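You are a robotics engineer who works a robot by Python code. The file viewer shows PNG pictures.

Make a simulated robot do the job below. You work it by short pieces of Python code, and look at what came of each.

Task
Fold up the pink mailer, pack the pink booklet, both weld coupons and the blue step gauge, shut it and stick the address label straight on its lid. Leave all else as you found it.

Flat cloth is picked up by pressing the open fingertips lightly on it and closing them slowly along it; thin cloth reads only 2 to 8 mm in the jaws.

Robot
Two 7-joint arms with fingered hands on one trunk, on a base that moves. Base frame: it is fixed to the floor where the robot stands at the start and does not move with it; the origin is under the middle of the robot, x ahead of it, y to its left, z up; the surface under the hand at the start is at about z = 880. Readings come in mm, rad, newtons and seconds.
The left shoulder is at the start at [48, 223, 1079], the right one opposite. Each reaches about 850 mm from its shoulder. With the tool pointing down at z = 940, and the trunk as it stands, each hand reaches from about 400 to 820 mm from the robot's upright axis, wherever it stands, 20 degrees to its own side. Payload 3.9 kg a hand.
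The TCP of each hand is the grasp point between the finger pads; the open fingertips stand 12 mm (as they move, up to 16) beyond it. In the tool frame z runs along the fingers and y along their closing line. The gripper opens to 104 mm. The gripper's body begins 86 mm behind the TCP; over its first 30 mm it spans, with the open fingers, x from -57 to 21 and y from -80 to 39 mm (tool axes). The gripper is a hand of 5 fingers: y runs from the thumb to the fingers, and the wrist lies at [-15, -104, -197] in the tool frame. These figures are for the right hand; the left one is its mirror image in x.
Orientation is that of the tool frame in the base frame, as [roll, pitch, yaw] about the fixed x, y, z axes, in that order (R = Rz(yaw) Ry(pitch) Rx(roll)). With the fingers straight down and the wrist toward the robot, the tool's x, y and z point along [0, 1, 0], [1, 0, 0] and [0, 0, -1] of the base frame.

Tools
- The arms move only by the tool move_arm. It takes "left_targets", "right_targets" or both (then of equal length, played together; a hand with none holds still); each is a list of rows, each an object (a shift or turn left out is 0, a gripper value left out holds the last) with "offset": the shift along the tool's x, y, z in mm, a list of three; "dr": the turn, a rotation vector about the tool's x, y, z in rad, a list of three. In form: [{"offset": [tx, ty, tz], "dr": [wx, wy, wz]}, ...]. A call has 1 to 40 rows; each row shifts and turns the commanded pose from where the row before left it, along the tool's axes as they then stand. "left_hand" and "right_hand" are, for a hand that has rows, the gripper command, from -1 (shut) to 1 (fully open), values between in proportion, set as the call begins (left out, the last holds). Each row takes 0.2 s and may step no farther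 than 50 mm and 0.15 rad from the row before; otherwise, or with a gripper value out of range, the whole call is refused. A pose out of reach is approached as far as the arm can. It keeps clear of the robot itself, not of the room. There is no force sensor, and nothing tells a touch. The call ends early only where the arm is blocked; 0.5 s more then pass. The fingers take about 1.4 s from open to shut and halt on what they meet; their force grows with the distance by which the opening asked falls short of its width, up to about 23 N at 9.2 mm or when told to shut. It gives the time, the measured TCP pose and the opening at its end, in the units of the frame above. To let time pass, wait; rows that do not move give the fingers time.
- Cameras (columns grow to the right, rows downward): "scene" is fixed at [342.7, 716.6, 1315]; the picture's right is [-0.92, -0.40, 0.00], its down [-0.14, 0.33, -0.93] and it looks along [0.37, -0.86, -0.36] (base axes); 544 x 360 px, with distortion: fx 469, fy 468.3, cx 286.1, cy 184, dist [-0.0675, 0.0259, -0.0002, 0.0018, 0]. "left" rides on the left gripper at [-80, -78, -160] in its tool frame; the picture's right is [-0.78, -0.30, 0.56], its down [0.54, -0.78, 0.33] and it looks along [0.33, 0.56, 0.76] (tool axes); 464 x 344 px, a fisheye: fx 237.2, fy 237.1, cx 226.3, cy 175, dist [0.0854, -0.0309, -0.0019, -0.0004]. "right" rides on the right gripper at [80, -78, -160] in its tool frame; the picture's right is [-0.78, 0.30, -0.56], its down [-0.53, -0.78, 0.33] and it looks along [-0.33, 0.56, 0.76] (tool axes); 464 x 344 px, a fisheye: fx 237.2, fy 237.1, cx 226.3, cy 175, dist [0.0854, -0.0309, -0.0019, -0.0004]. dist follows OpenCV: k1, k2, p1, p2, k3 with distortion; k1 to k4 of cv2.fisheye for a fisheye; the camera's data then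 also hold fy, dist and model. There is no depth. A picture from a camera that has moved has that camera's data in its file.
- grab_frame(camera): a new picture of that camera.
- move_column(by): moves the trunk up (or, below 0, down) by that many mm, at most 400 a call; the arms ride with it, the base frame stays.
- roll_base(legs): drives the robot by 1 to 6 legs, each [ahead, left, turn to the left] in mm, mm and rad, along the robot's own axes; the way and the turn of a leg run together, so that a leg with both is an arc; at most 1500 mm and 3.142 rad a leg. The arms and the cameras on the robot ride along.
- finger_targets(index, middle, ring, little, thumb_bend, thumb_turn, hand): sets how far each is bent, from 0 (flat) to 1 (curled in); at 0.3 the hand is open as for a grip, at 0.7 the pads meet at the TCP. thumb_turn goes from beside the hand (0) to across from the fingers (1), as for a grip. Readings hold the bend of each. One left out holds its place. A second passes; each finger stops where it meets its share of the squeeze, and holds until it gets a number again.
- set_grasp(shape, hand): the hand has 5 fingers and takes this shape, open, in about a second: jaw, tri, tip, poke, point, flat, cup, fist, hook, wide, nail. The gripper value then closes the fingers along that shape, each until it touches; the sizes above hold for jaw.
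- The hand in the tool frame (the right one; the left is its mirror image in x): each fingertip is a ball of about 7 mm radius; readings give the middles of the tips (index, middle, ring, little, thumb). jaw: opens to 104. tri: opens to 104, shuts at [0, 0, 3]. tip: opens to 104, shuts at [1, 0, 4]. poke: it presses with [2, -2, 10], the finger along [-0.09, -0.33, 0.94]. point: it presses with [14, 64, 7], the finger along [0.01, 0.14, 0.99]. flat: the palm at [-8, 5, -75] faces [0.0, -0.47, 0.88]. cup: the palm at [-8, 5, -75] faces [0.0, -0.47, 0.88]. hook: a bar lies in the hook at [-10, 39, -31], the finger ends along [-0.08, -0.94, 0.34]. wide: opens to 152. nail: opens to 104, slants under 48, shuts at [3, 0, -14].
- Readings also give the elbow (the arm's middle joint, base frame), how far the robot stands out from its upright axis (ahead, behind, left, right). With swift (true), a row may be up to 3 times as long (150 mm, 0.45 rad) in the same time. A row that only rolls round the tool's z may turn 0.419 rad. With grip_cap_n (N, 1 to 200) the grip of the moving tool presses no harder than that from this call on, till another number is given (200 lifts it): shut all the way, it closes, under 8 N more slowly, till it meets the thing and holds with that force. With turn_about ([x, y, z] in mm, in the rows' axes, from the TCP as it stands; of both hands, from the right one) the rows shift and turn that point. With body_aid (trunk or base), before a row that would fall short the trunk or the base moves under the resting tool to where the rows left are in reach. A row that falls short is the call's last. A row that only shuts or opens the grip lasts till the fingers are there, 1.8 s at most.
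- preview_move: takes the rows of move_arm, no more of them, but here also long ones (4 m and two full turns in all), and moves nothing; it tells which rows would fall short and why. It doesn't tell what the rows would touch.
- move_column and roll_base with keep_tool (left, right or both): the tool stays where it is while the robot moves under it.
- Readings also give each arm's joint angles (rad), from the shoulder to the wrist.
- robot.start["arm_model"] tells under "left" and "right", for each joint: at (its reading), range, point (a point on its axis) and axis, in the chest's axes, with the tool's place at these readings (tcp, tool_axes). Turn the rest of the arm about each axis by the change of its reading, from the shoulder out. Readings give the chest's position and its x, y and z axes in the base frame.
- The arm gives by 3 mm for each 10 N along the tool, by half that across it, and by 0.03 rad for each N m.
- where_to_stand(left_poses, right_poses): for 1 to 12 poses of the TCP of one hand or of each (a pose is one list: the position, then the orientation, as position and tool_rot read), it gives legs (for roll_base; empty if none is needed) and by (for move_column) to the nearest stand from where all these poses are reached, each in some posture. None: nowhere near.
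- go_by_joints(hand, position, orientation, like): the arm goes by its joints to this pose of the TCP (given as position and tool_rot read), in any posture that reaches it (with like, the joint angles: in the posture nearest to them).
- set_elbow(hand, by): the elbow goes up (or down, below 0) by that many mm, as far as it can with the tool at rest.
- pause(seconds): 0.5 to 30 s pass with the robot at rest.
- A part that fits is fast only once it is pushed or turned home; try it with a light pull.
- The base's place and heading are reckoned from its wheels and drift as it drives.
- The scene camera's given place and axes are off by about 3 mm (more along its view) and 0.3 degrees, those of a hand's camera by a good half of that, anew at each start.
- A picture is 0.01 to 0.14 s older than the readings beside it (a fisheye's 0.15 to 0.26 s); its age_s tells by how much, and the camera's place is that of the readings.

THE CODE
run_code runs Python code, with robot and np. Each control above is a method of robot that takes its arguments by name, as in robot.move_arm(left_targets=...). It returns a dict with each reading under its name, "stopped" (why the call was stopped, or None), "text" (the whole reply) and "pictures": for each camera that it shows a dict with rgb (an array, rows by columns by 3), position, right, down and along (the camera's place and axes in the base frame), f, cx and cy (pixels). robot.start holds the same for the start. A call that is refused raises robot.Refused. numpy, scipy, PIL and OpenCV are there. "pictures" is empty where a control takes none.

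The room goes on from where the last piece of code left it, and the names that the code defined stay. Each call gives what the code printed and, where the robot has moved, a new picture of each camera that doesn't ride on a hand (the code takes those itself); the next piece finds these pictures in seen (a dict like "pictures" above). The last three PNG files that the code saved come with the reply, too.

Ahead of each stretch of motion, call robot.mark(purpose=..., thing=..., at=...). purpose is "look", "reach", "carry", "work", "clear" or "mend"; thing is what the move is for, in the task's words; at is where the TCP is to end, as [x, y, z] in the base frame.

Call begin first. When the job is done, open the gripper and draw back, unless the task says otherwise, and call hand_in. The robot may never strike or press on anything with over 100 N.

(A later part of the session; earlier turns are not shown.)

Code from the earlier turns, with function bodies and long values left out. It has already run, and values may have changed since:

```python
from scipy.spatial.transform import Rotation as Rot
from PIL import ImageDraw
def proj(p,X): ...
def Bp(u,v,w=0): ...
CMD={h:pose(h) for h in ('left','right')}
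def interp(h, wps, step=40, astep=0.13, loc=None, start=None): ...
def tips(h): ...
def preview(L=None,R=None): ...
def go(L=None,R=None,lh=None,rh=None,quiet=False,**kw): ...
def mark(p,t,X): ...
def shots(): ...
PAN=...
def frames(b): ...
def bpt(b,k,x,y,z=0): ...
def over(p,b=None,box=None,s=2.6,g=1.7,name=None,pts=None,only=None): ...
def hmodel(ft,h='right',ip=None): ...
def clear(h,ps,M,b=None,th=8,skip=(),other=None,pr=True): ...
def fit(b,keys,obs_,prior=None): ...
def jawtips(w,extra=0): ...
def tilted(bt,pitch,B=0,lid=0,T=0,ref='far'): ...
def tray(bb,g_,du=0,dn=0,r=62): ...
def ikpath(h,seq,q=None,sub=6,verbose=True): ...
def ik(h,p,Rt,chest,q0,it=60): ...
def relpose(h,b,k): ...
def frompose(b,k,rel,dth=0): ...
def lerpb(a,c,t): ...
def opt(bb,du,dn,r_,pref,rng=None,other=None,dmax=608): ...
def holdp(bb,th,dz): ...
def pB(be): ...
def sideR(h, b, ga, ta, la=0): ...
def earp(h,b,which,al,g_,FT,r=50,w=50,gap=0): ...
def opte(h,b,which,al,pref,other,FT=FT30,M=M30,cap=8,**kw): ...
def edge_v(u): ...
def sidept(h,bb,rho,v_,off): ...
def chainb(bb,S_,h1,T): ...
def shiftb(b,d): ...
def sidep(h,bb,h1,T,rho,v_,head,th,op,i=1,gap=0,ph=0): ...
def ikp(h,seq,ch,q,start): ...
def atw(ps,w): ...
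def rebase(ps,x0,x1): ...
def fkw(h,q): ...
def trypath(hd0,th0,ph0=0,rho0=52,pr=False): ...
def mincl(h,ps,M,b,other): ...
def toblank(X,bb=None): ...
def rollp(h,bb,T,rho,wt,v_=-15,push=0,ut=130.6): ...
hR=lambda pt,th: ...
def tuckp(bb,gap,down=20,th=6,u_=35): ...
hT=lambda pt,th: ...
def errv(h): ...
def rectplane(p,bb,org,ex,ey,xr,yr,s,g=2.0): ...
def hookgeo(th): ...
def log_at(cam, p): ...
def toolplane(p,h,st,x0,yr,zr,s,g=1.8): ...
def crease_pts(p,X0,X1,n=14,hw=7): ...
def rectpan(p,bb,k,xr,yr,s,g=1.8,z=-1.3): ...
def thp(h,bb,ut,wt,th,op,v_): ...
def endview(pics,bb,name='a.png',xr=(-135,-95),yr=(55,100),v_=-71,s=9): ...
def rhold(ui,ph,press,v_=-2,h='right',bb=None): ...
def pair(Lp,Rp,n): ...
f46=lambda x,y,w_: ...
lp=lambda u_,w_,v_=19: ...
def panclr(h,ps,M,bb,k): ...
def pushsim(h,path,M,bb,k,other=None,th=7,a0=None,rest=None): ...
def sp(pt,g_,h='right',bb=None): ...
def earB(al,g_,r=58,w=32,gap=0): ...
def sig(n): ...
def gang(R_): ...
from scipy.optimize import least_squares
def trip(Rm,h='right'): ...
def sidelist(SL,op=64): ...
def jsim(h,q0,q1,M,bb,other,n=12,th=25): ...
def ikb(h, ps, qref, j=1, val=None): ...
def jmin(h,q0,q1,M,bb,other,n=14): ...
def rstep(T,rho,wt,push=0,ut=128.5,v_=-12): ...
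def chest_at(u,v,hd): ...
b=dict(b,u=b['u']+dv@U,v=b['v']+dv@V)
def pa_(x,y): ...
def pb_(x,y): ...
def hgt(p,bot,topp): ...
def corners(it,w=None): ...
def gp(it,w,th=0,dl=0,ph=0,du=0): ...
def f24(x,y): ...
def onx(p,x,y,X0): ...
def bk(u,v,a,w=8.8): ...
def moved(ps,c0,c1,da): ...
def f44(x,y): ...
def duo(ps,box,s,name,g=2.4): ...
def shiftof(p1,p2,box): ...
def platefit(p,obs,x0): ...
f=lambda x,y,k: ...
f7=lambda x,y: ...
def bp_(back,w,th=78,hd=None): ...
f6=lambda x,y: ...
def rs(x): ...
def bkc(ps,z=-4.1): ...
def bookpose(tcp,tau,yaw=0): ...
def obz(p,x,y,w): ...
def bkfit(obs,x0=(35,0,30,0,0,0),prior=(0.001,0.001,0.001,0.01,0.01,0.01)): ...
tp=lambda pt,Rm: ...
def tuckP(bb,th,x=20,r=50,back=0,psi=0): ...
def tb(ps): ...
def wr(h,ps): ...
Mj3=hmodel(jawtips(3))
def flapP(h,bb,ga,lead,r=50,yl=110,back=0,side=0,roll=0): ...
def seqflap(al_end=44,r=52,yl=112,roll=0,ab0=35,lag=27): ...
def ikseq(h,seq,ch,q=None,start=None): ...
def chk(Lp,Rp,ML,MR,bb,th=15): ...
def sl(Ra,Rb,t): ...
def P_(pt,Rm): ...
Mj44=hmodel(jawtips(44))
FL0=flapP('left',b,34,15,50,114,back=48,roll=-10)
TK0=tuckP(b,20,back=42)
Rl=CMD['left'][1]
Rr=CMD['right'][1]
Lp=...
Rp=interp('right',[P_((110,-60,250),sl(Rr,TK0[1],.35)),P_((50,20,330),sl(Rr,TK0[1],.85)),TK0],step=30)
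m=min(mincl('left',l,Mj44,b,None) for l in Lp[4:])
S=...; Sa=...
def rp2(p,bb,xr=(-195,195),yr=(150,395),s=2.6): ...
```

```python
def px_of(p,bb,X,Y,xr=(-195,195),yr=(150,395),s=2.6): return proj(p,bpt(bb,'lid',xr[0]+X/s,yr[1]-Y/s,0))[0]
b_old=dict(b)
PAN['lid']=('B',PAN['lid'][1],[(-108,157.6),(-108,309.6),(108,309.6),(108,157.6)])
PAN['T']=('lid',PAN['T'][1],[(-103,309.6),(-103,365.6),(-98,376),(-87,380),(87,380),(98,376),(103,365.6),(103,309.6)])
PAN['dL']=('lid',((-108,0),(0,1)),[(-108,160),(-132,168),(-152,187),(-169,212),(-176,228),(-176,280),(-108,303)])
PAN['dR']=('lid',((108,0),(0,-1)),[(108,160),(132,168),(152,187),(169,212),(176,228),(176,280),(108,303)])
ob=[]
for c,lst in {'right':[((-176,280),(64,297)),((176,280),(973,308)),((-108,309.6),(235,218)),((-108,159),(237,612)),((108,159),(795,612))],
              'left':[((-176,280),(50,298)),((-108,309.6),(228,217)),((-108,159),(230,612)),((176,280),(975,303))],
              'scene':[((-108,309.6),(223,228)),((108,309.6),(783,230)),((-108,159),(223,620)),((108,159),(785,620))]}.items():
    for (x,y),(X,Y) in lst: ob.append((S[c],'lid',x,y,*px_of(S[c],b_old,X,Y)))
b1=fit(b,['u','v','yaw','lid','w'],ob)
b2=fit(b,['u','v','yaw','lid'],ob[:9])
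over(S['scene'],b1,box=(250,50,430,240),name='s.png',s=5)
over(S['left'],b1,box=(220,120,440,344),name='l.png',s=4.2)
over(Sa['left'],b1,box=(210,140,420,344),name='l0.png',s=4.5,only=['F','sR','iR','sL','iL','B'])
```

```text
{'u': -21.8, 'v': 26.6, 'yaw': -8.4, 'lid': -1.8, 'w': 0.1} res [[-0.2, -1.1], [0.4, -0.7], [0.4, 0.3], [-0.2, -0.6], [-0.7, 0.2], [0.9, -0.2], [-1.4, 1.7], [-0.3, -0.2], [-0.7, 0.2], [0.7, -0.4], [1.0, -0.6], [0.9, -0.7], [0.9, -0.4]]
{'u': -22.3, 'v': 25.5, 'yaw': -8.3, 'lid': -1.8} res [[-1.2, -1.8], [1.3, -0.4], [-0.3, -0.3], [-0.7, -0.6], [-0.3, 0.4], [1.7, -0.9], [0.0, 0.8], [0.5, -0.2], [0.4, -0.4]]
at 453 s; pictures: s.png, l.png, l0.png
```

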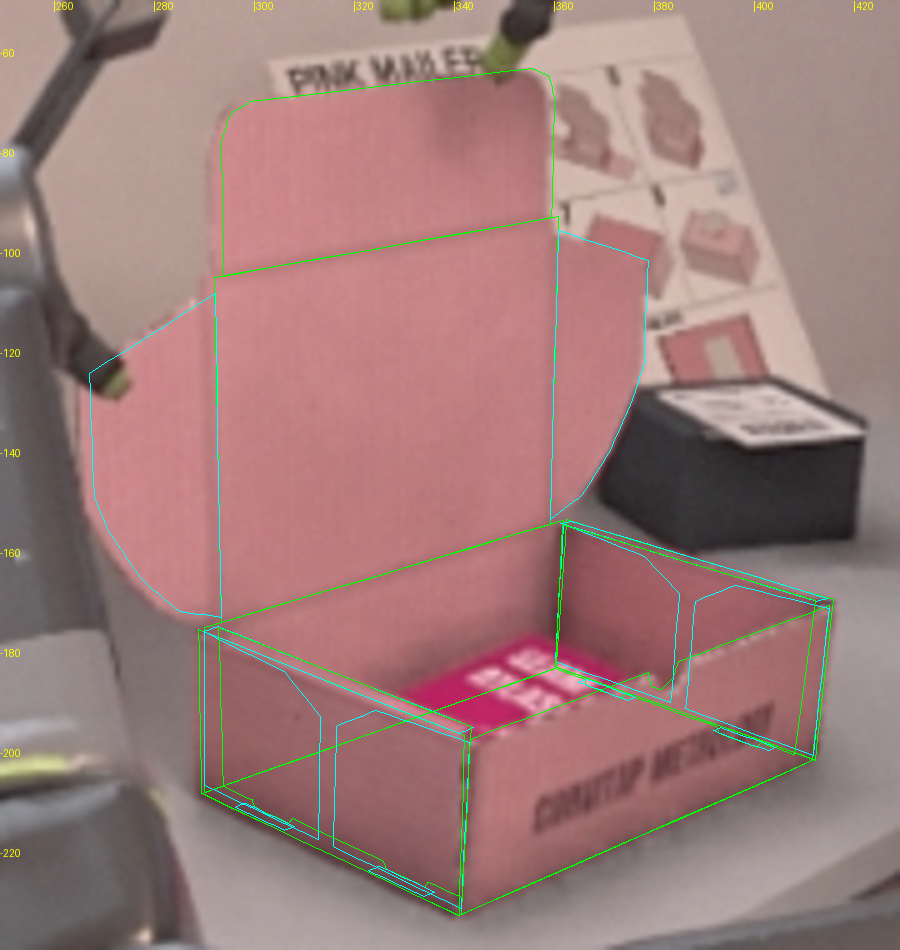

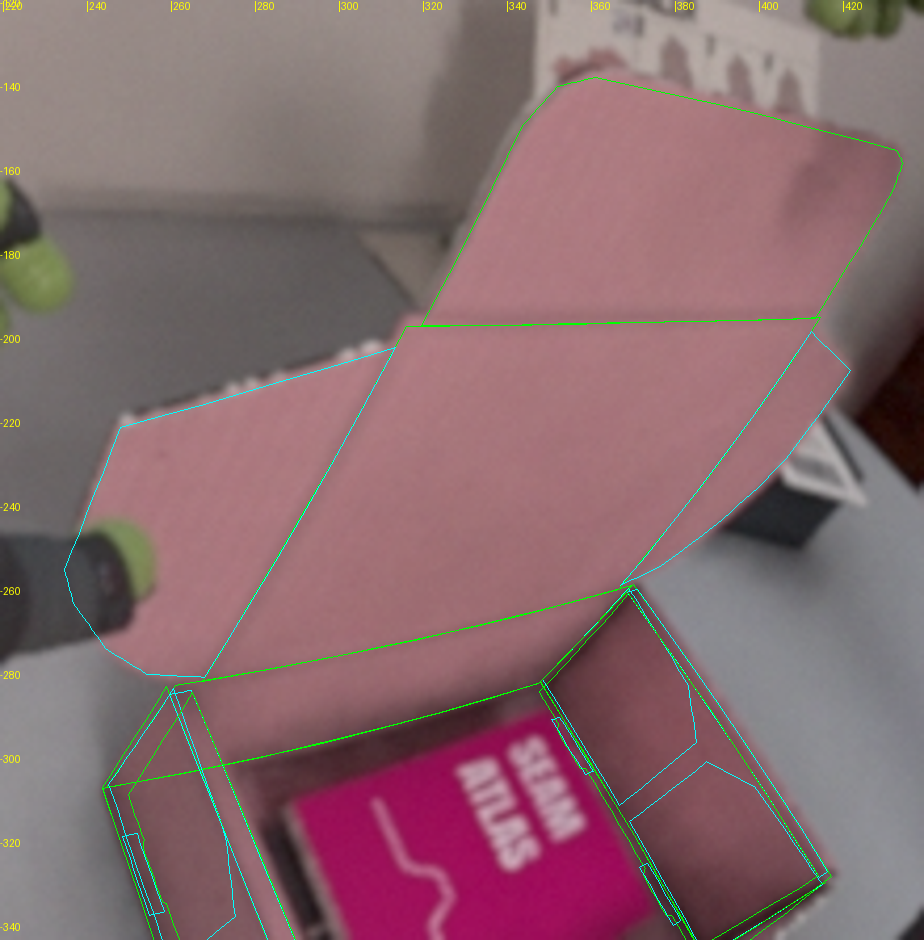

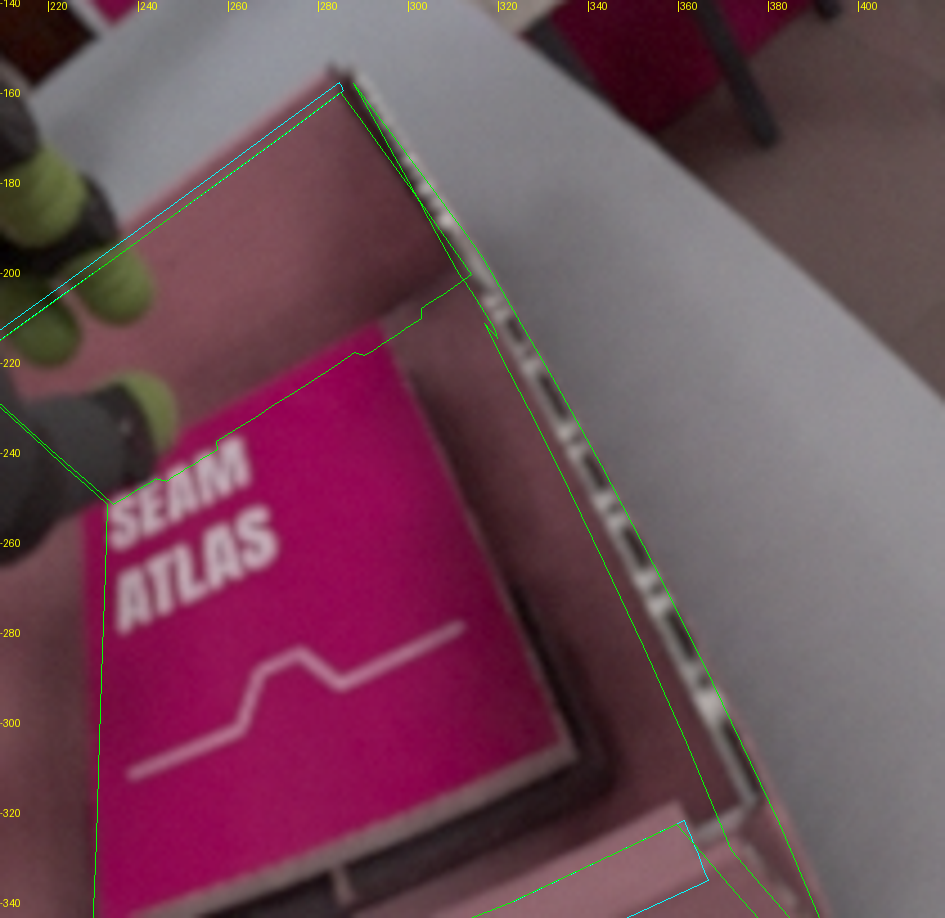

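```python
b=dict(b2,u=-22.2,v=26.0,w=2.0)
def flapP(h,bb,ga,lead,r=50,yl=114,back=0,side=0,roll=0):
    s=1 if h=='right' else -1; k='dR' if s>0 else 'dL'
    Rf=frames(bb)[k][0]; g=np.radians(ga)
    z=-s*Rf[:,0]*np.cos(g)-Rf[:,1]*np.sin(g); y=-Rf[:,2]; Rm=np.stack([np.cross(y,z),y,z],1)
    Rm=Rm@Rot.from_euler('x',-lead,degrees=True).as_matrix()@Rot.from_euler('z',s*roll,degrees=True).as_matrix()
    return (bpt(bb,k,s*(108+r),157.6+yl,-1.3)-Rm[:,2]*(back+3)+Rm[:,1]*side,Rm)
TH0=15
TKs=[tuckP(dict(b,T=T_),TH0+(80-TH0)*T_/100,x=10,r=52) for T_ in range(0,101,10)]
for T_,ps in zip(range(0,101,10),TKs): print(T_,tb(ps),clear('right',ps,Mj3,dict(b,T=T_),1))
Rp=interp('right',[tuckP(b,TH0,x=10,r=52,back=25),TKs[0]],step=14)
for ps in Rp: print(tb(ps),clear('right',ps,Mj44,b,10))
preview(None,Rp+TKs[1:])
```

```text
0 [ 10.  85. 288.] ['T/t3 -2', 'T/tt -1']
10 [ 10.  76. 287.] ['T/t3 -1', 'T/tt -1']
20 [ 10.  67. 285.] ['T/tt -0', 'T/t0 0']
30 [ 10.  58. 282.] ['T/tt -0', 'T/t0 0']
40 [ 10.  50. 277.] ['T/tt -0', 'T/t0 0']
50 [ 10.  43. 271.] ['T/tt -0', 'T/t1 -0']
60 [ 10.  37. 263.] ['T/tt -0', 'T/t1 -0']
70 [ 10.  33. 255.] ['T/tt -0', 'T/t1 -0']
80 [ 10.  30. 246.] ['T/th -1', 'T/t1 -0']
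90 [ 10.  28. 237.] ['T/th -1', 'T/t1 -1']
100 [ 10.  29. 227.] ['T/th -2', 'T/t1 -1']
[ 14.  74. 319.] []
[ 10.  79. 312.] []
[ 10.  82. 300.] []
[ 10.  85. 288.] []
14 rows: every row is in reach
right fingertips at the last pose, as now bent (base frame): [[635.0, -261.0, 1135.0], [627.0, -276.0, 1135.0], [616.0, -290.0, 1136.0], [600.0, -298.0, 1140.0], [622.0, -261.0, 1078.0]]
at 453 s; pictures: scene
```

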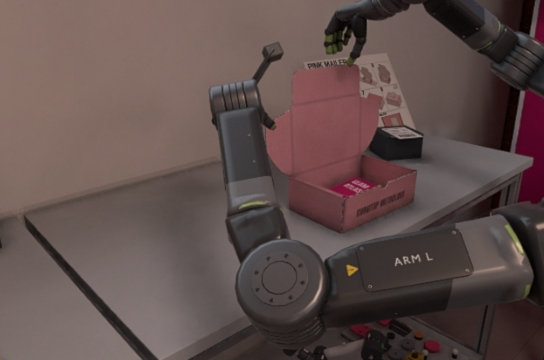

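```python
mark('reach','mailer tuck flap',TKs[0][0])
r=go(None,Rp)
r=go(None,[TKs[0]],rh=-1,grip_cap_n=200)
print(toblank(tips('right')).round(1))
mark('work','mailer tuck flap',TKs[-1][0])
r=go(None,TKs[1:6])
S=shots()
bb=dict(b,T=50)
over(S['scene'],bb,box=(250,30,430,240),name='s.png',s=4.5)
over(S['left'],bb,box=(220,90,464,344),name='l.png',s=3.8)
print(toblank(tips('right')).round(1))
```

```text
right tcp [  2.  107.2 289.1] err [ 2.  -1.8  1.3] rot err 0.004 w 41.5 q [ 1.99  0.17 -1.16  1.17  0.9  -1.58  0.9 ] elb [ 203. -213.  300.]
right tcp [  2.9 107.8 288.3] err [ 2.8 -1.2  0.5] rot err 0.011 w 0.0 q [ 1.99  0.17 -1.16  1.18  0.9  -1.58  0.89] elb [ 202. -208.  300.]
[[ 11.6  89.6 285.7]
 [ 23.7  91.  287.1]
 [ 41.1  89.5 288.8]
 [ 55.4  89.3 301.9]
 [ 14.2  77.6 283.3]]
right tcp [ -3.3  61.8 277.7] err [ 2.8 -5.4  7.1] rot err 0.006 w 0.0 q [ 1.9   0.38 -1.35  1.85  0.36 -1.57  1.34] elb [ 270. -220.  261.]
[[ 11.8  43.7 278.7]
 [ 24.6  44.2 279.8]
 [ 41.7  42.  280.8]
 [ 57.1  36.6 292. ]
 [ 14.9  35.5 271.5]]
at 459 s; pictures: scene, s.png, l.png
```

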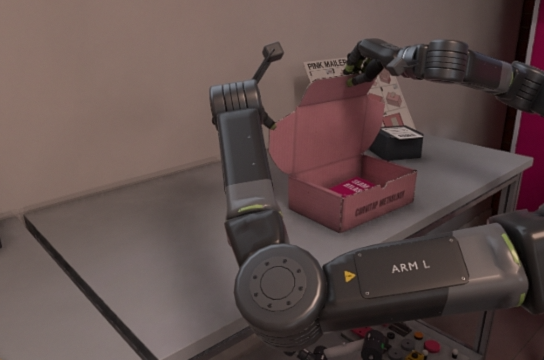

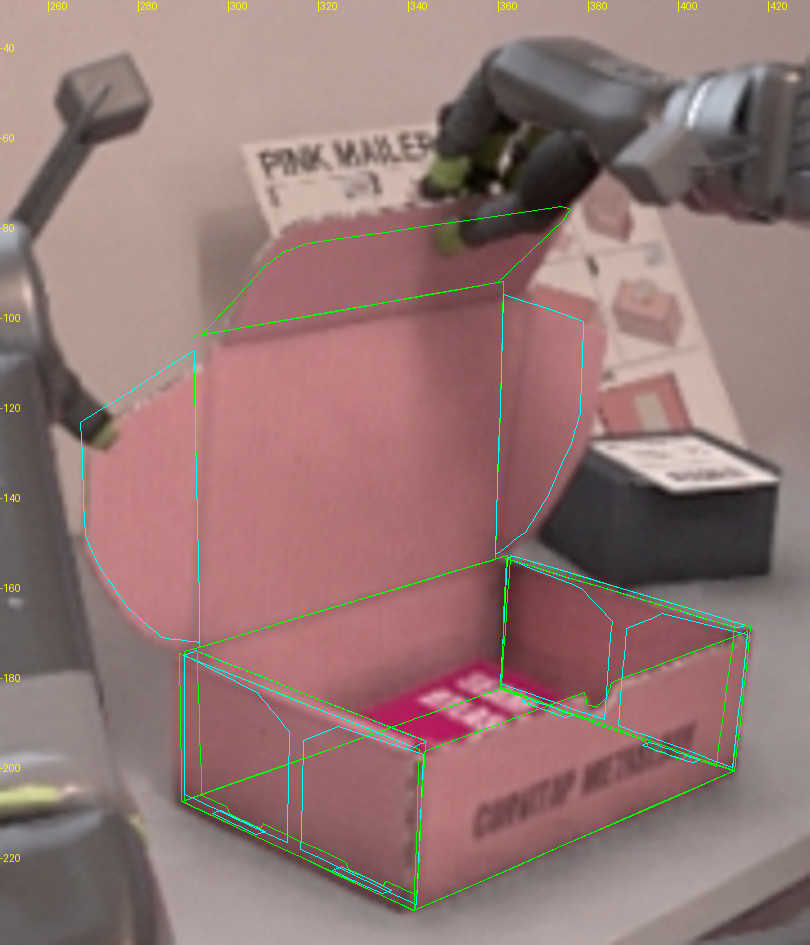

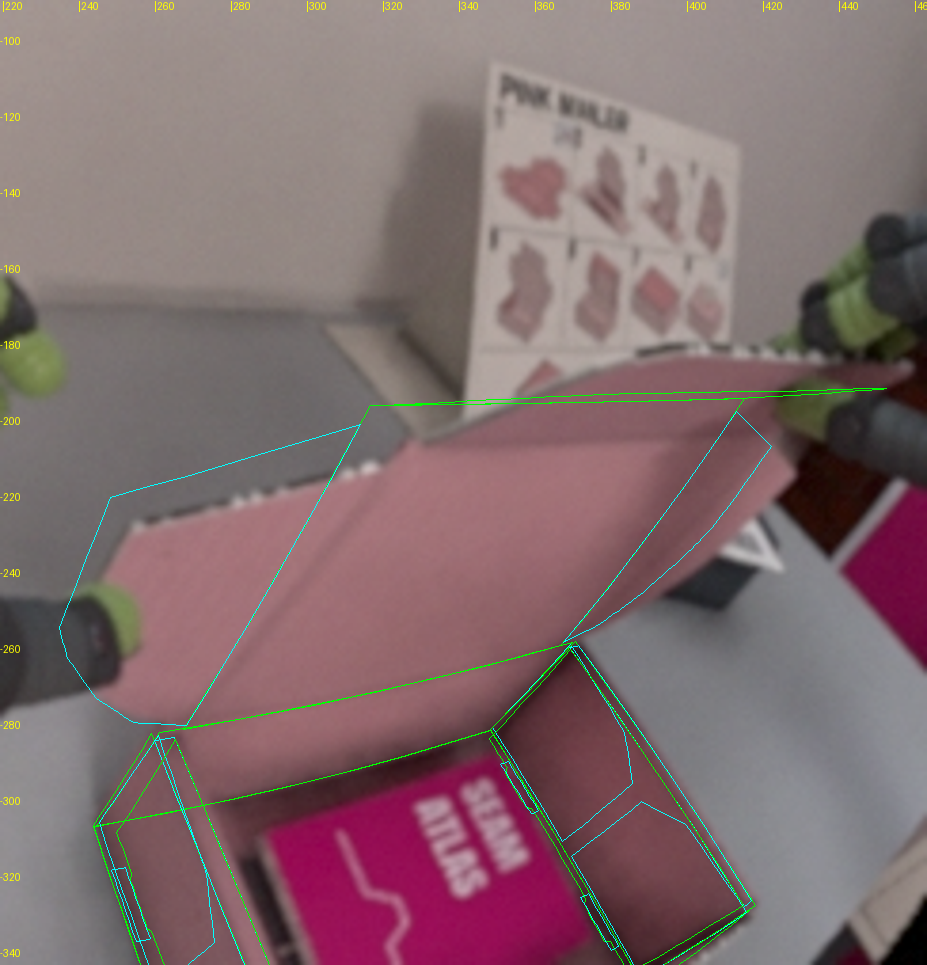

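```python
def lp(X,Y): return (220+X/3.8-.5,90+Y/3.8-.5)
def spx(X,Y): return (250+X/4.5-.5,30+Y/4.5-.5)
ob=[(S['left'],'lid',-176,280,*lp(133,528)),(S['left'],'lid',-108,309.6,*lp(408,440)),(S['left'],'lid',108,309.6,*lp(770,440)),(S['left'],'lid',176,280,*lp(797,470)),(S['left'],'T',87,380,*lp(905,372)),(S['left'],'T',-87,380,*lp(690,355)),
 (S['scene'],'lid',-108,309.6,*spx(207,347)),(S['scene'],'lid',108,309.6,*spx(525,285)),(S['scene'],'T',-87,380,*spx(293,225)),(S['scene'],'base',-119.5,-78.6,*spx(407,908)),(S['scene'],'base',119.5,-78.6,*spx(733,772)),(S['scene'],'base',-119.5,78.6,*spx(176,797))]
bt=fit(dict(b,T=35,lid=4),['u','v','yaw','lid','T'],ob)
over(S['scene'],bt,box=(250,30,430,240),name='s.png',s=4.5)
over(S['left'],bt,box=(220,90,464,344),name='l.png',s=3.8)
Rm,t=frames(bt)['T']; print(((np.array([Bp(*x) for x in tips('right')])-t)@Rm).round(1))
```

```text
{'u': -21.4, 'v': 28.2, 'yaw': -9.2, 'lid': 5.3, 'T': 28.0} res [[-1.0, 0.1], [-1.4, 1.1], [1.4, -3.1], [-0.8, -0.2], [2.1, -0.6], [-2.8, 0.2], [2.4, -1.1], [1.6, 0.5], [4.2, -1.5], [-0.3, -0.0], [-0.1, -0.2], [0.8, 0.2]]
[[ 10.7 360.9  -6.4]
 [ 23.5 361.4  -7.6]
 [ 40.7 363.3  -6.5]
 [ 56.1 375.5  -8.4]
 [ 13.9 359.3   4.3]]
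at 459 s; pictures: s.png, l.png
```

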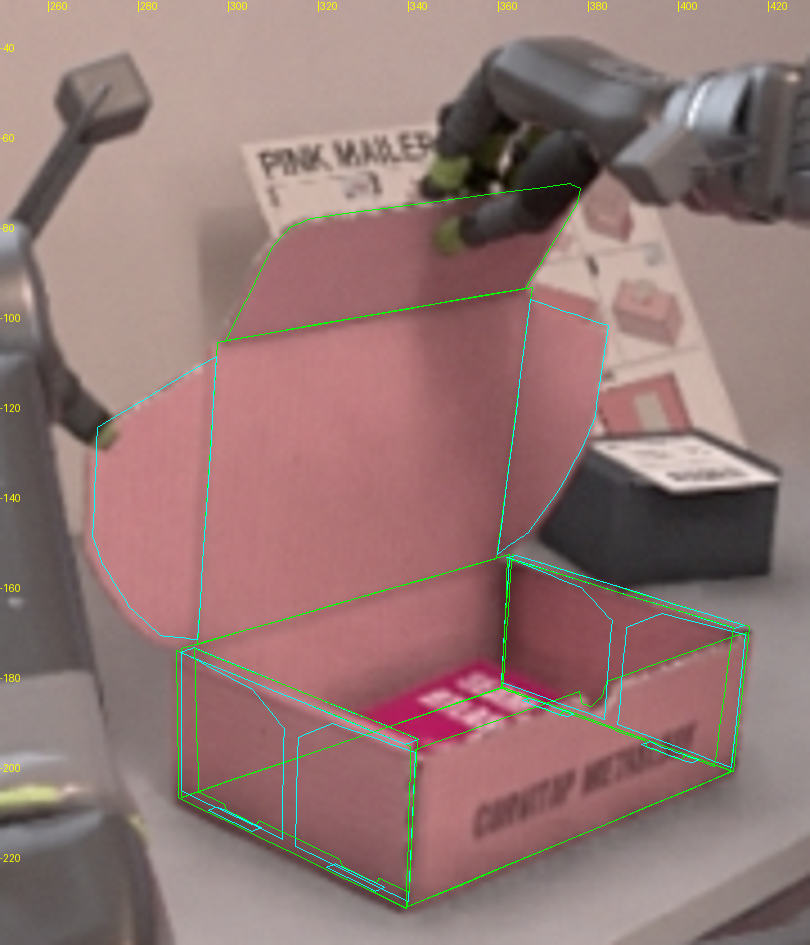

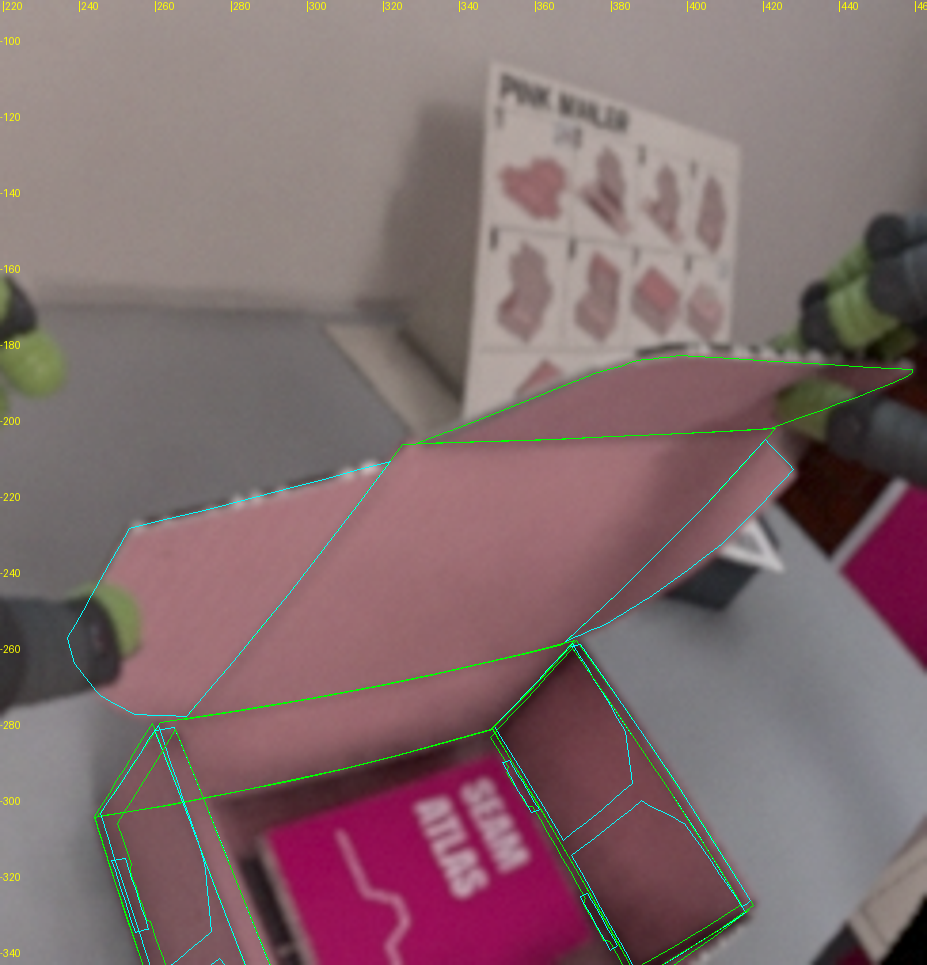

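```python
r=go(None,TKs[6:10])
S=shots()
def chainfit(bb,h='right',r_=51):
    X=tips(h); m=Bp(*((X[0]+X[1])/4+X[4]/2))
    def rs(x):
        Rm,t=frames(dict(bb,lid=x[0],T=x[1]))['T']; P=(m-t)@Rm; return [P[1]-309.6-r_,P[2]+1.3]
    s=least_squares(rs,[0,70]); return dict(bb,lid=s.x[0],T=s.x[1])
bb=chainfit(b); print(bb['lid'],bb['T'])
over(S['scene'],bb,box=(250,30,430,240),name='s.png',s=4.5)
over(S['left'],bb,box=(220,90,464,344),name='l.png',s=3.8)
```

```text
right tcp [ -4.9  49.1 241.4] err [ 3.3 -3.6  4.7] rot err 0.01 w 0.0 q [ 1.74  0.41 -1.62  2.   -0.35 -1.63  1.6 ] elb [ 276. -221.  211.]
0.1864776588423996 84.58657975114629
at 461 s; pictures: scene, s.png, l.png
```

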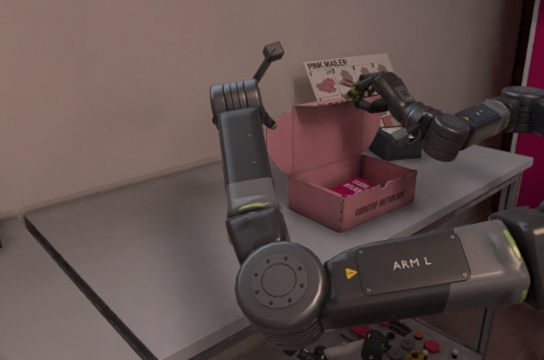

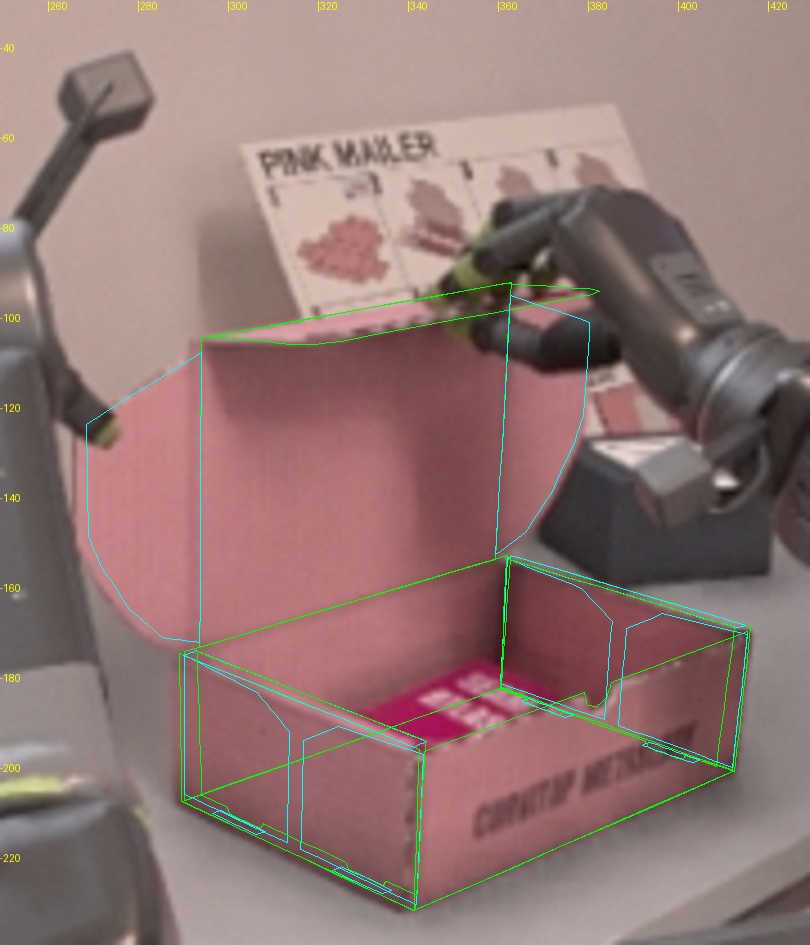

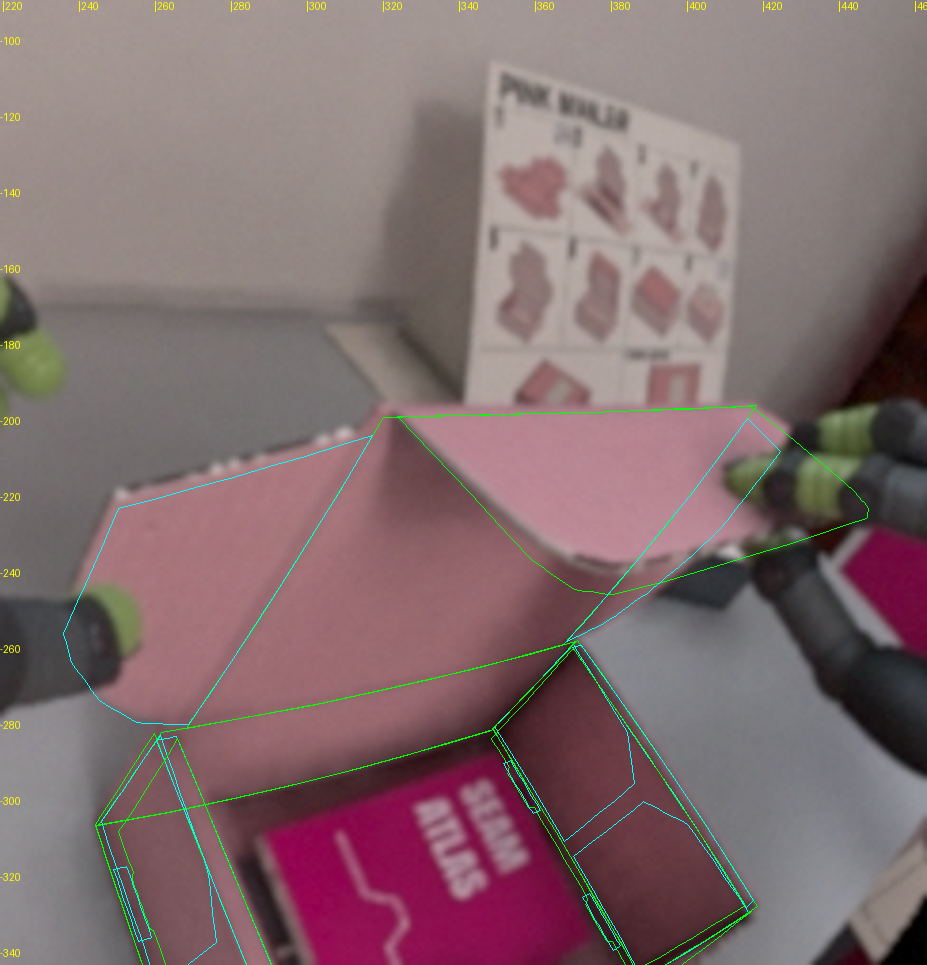

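```python
TKe=[tuckP(dict(b,T=T_),th,x=10,r=52) for T_,th in [(100,80),(110,86)]]
preview(None,TKe)
r=go(None,TKe)
S=shots()
bb=chainfit(b); print(bb['lid'],bb['T'])
over(S['scene'],bb,box=(250,30,430,240),name='s.png',s=4.5)
over(S['left'],bb,box=(220,90,464,344),name='l.png',s=3.8)
```

```text
2 rows: every row is in reach
right fingertips at the last pose, as now bent (base frame): [[635.0, -254.0, 1102.0], [624.0, -274.0, 1103.0], [614.0, -289.0, 1102.0], [597.0, -296.0, 1103.0], [628.0, -264.0, 1090.0]]
right tcp [ -4.4  51.2 221.6] err [ 3.5 -3.5  3.5] rot err 0.012 w 0.0 q [ 1.69  0.39 -1.78  1.92 -0.67 -1.67  1.74] elb [ 273. -217.  190.]
-0.5810307631576617 106.469622084422
at 462 s; pictures: scene, s.png, l.png
```

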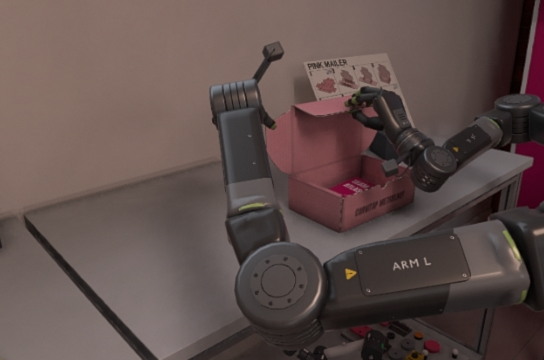

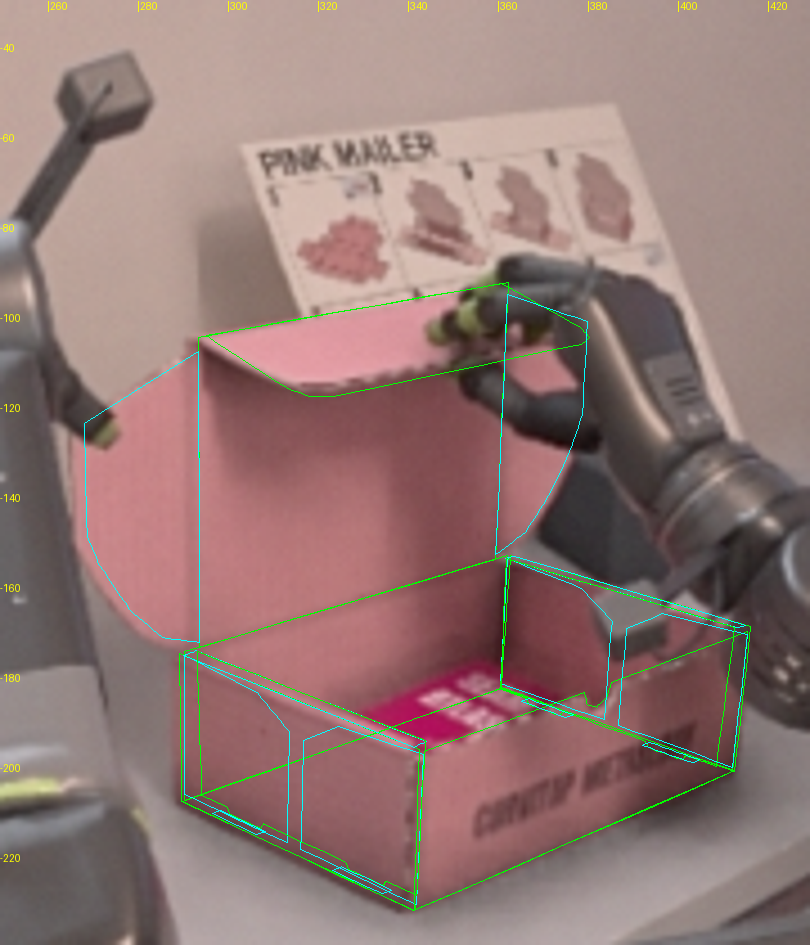

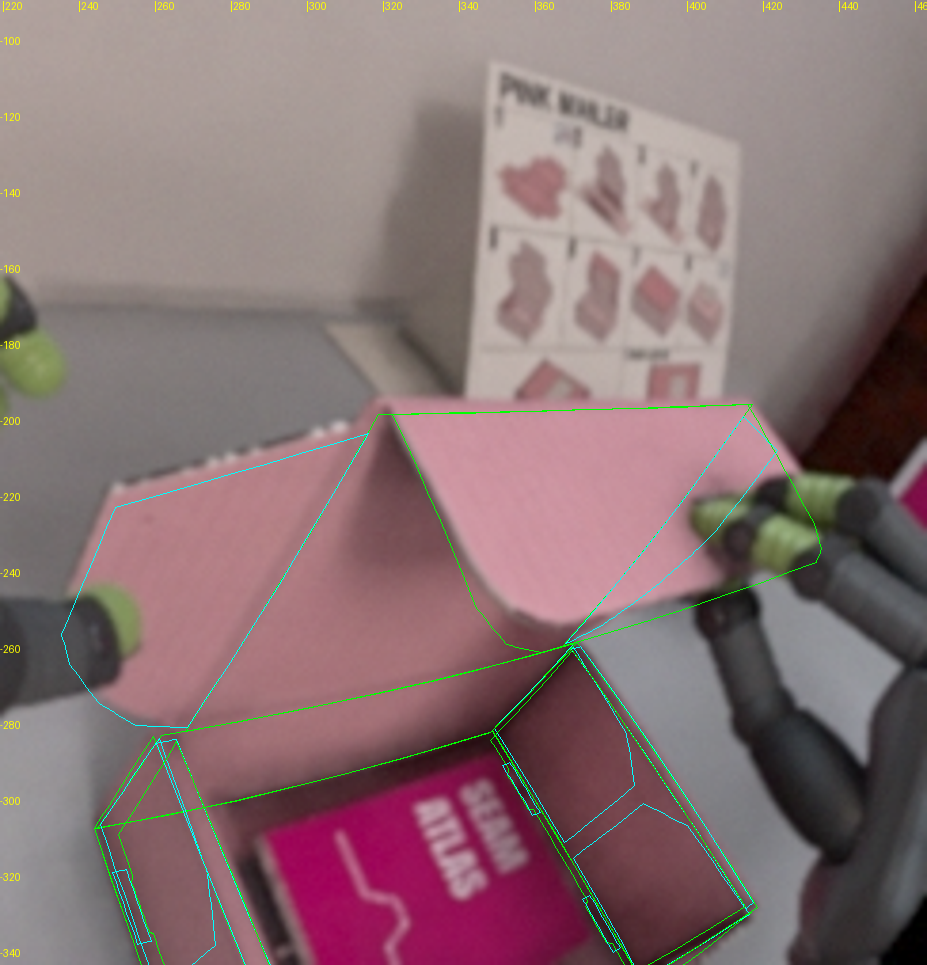

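```python
b['T']=74
FR0=flapP('right',b,34,15,50,114,back=48,roll=-10)
w1=tuckP(dict(b,T=78),74,x=10,r=52,back=6); w2=tuckP(dict(b,T=74),70,x=20,r=52,back=50)
Rp=interp('right',[tuckP(dict(b,T=94),80,x=10,r=52),w1],step=9)+interp('right',[(w2[0],w2[1],22),P_((150,-30,250),sl(w2[1],FR0[1],.5)),P_((205,25,226),sl(w2[1],FR0[1],.88)),FR0],step=40,start=w1)
for ps in Rp: print(tb(ps),clear('right',ps,Mj44,b,18))
preview(None,Rp)
```

```text
[ 10.  29. 225.] ['T/t3 -6', 'T/t0 -4']
[ 10.  28. 233.] ['T/t3 1', 'T/t0 3']
[ 10.  26. 241.] ['T/t3 9', 'T/t0 10']
[ 10.  24. 249.] ['T/t0 17', 'T/t1 17']
[ 13.  11. 255.] []
[ 17.  -2. 262.] []
[ 20. -16. 268.] []
[ 46. -19. 265.] []
[ 72. -21. 261.] []
[ 98. -24. 257.] []
[124. -27. 254.] []
[150. -30. 250.] []
[164. -16. 244.] []
[177.  -3. 238.] []
[191.  11. 232.] []
[205.  25. 226.] []
[202.  48. 224.] []
[199.  71. 223.] []
18 rows: every row is in reach
right fingertips at the last pose, as now bent (base frame): [[587.0, -448.0, 1105.0], [586.0, -458.0, 1094.0], [581.0, -469.0, 1082.0], [570.0, -485.0, 1077.0], [576.0, -446.0, 1098.0]]
at 462 s; pictures: scene
```

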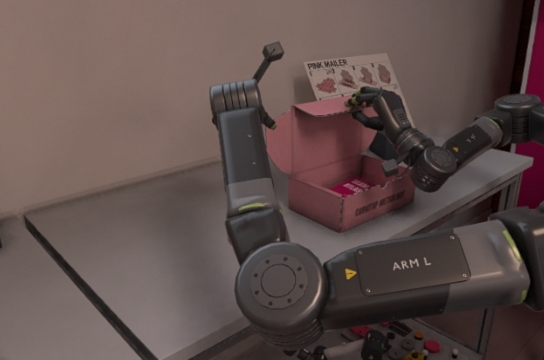

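```python
mark('reach','mailer right dust flap',FR0[0])
r=go(None,Rp,rh=44/52-1)
S=shots()
over(S['scene'],b,box=(250,30,450,240),name='s.png',s=4.5)
over(S['left'],b,box=(220,90,464,344),name='l.png',s=3.8)
over(S['right'],b,box=(0,90,244,344),name='r.png',s=3.8)
```

```text
right tcp [187.5  63.4 223.8] err [ 2.7 -4.1  1. ] rot err 0.005 w 43.0 q [ 1.7   1.07 -1.25  1.64  1.66 -0.6   0.9 ] elb [ 426. -374.  202.]
at 466 s; pictures: scene, s.png, l.png, r.png
```

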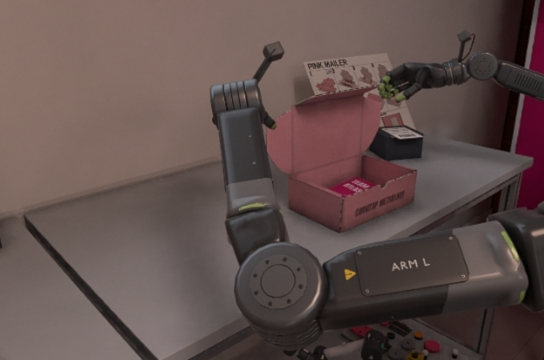

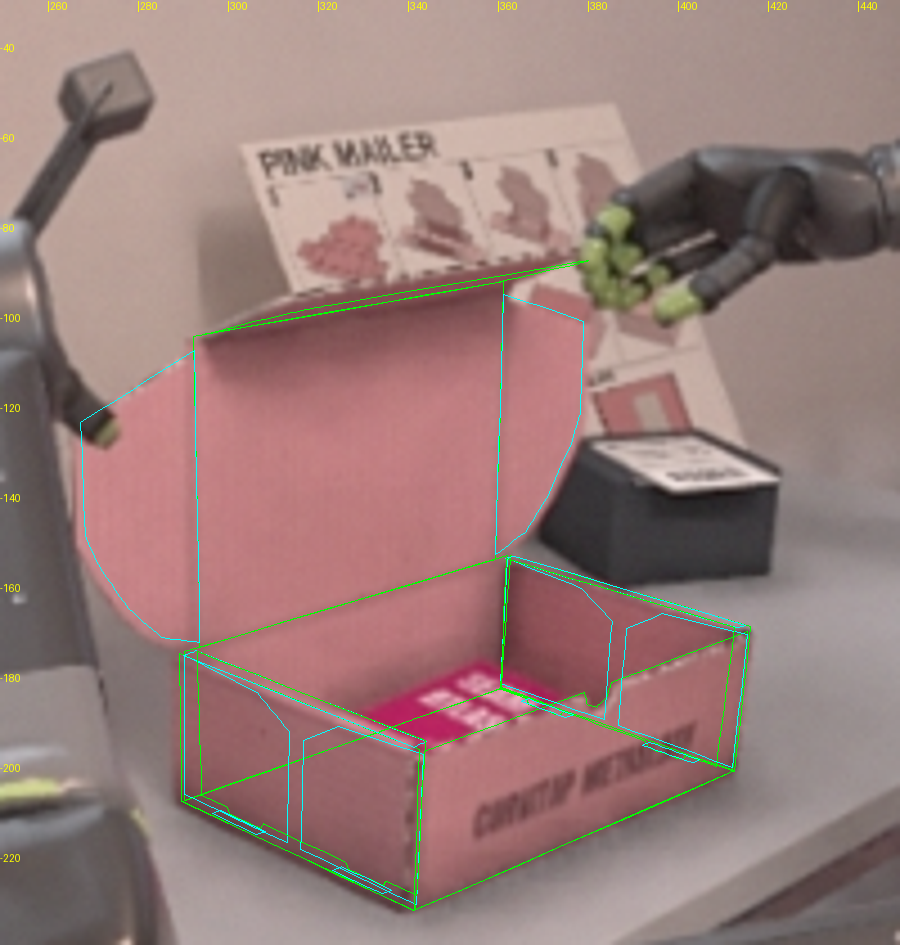

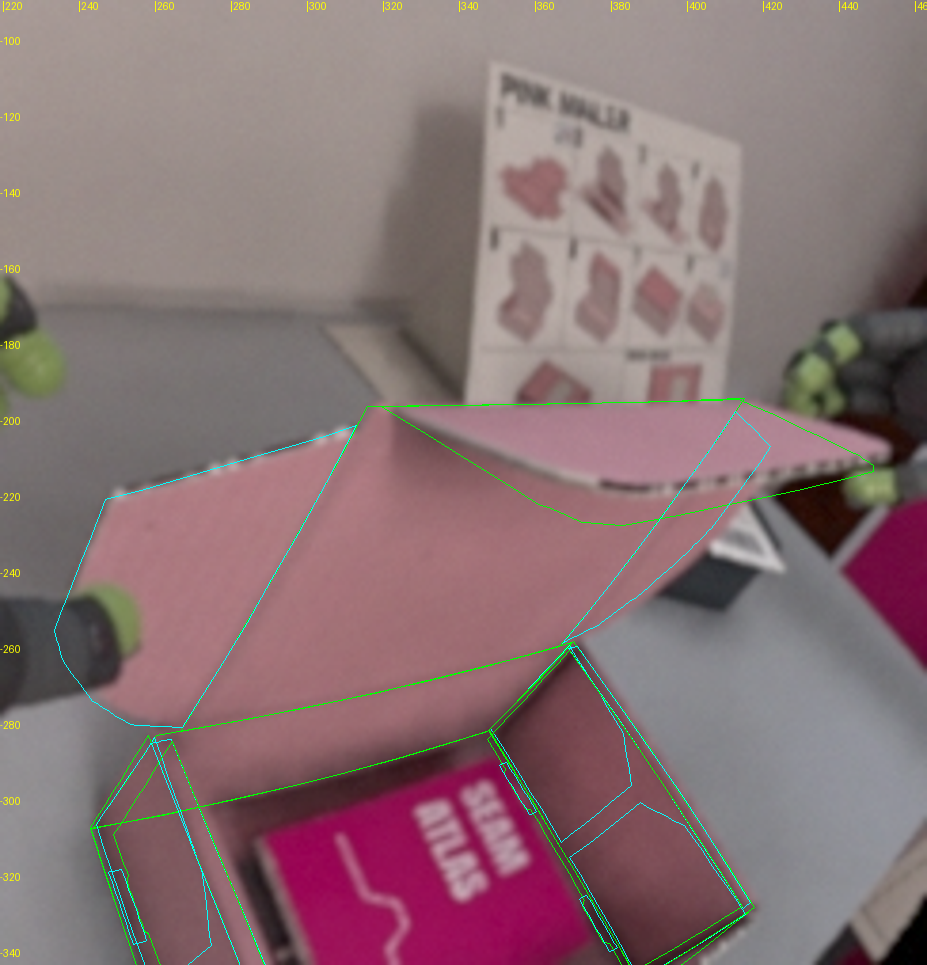

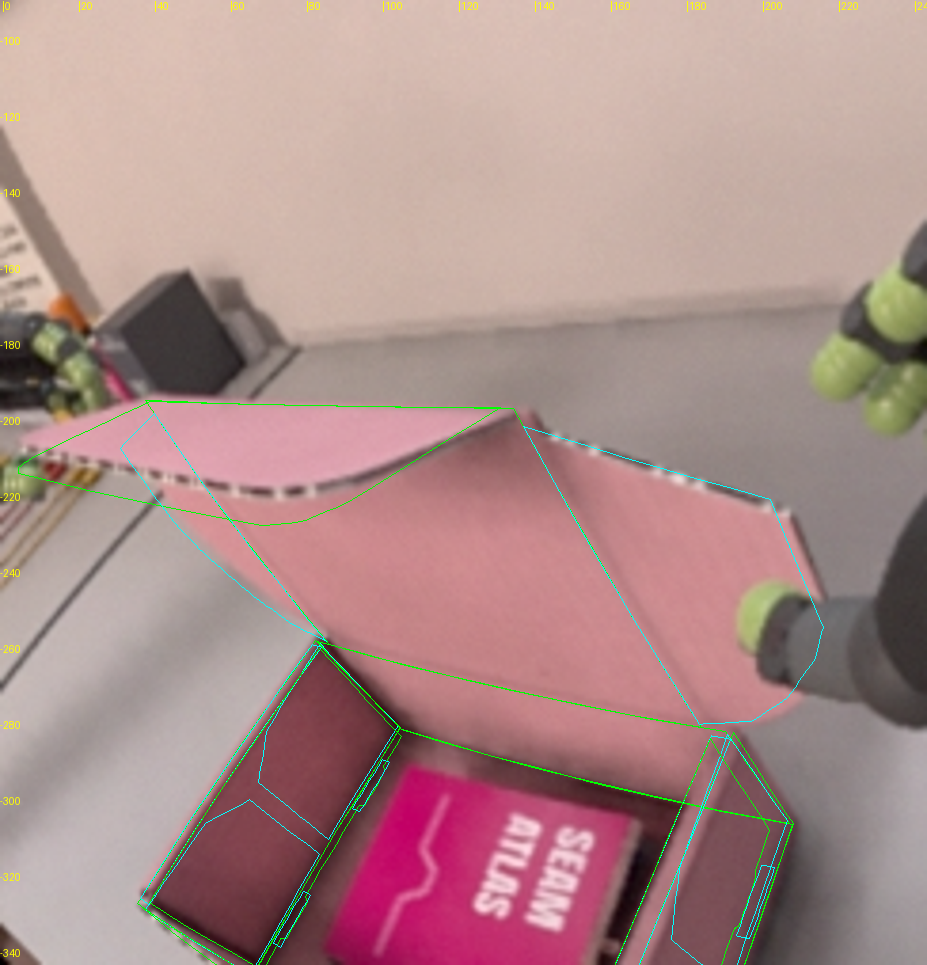

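```python
def rpx(X,Y): return (0+X/3.8-.5,90+Y/3.8-.5)
obL=[(S['left'],'lid',-176,280,*lp(113,501)),(S['left'],'lid',-108,303,*lp(357,432)),(S['left'],'lid',-108,160,*lp(188,727)),(S['left'],'T',-87,380,*lp(625,493)),(S['left'],'T',87,380,*lp(888,456))]
obR=[(S['right'],'lid',176,280,*rpx(787,517)),(S['right'],'lid',108,303,*rpx(537,435)),(S['right'],'lid',108,160,*rpx(710,728)),(S['right'],'T',87,380,*rpx(270,497)),(S['right'],'T',-87,380,*rpx(20,455))]
bt=fit(b,['u','v','lid','T'],obL+obR)
btl=fit(b,['u','v','T'],obL); btr=fit(b,['u','v','T'],obR)
for c in ('left','right'): rp2(S[c],bt).save(c[0]+'.png')
```

```text
{'u': -19.4, 'v': 23.9, 'lid': -2.7, 'T': 69.9} res [[0.7, -0.7], [1.8, -2.1], [1.0, 0.8], [3.2, 0.9], [-2.2, -0.7], [-1.3, -4.8], [-0.8, -2.5], [-1.2, 0.3], [-1.9, 0.6], [-0.7, 0.4]]
{'u': -21.5, 'v': 25.8, 'T': 68.3} res [[-1.3, -0.2], [0.6, -1.6], [-0.9, 0.1], [2.8, 0.9], [-2.0, -0.8]]
{'u': -16.2, 'v': 23.4, 'T': 67.3} res [[1.1, -3.1], [0.4, -0.9], [0.8, 0.7], [-2.4, 0.7], [-1.7, 0.3]]
at 466 s; pictures: l.png, r.png
```

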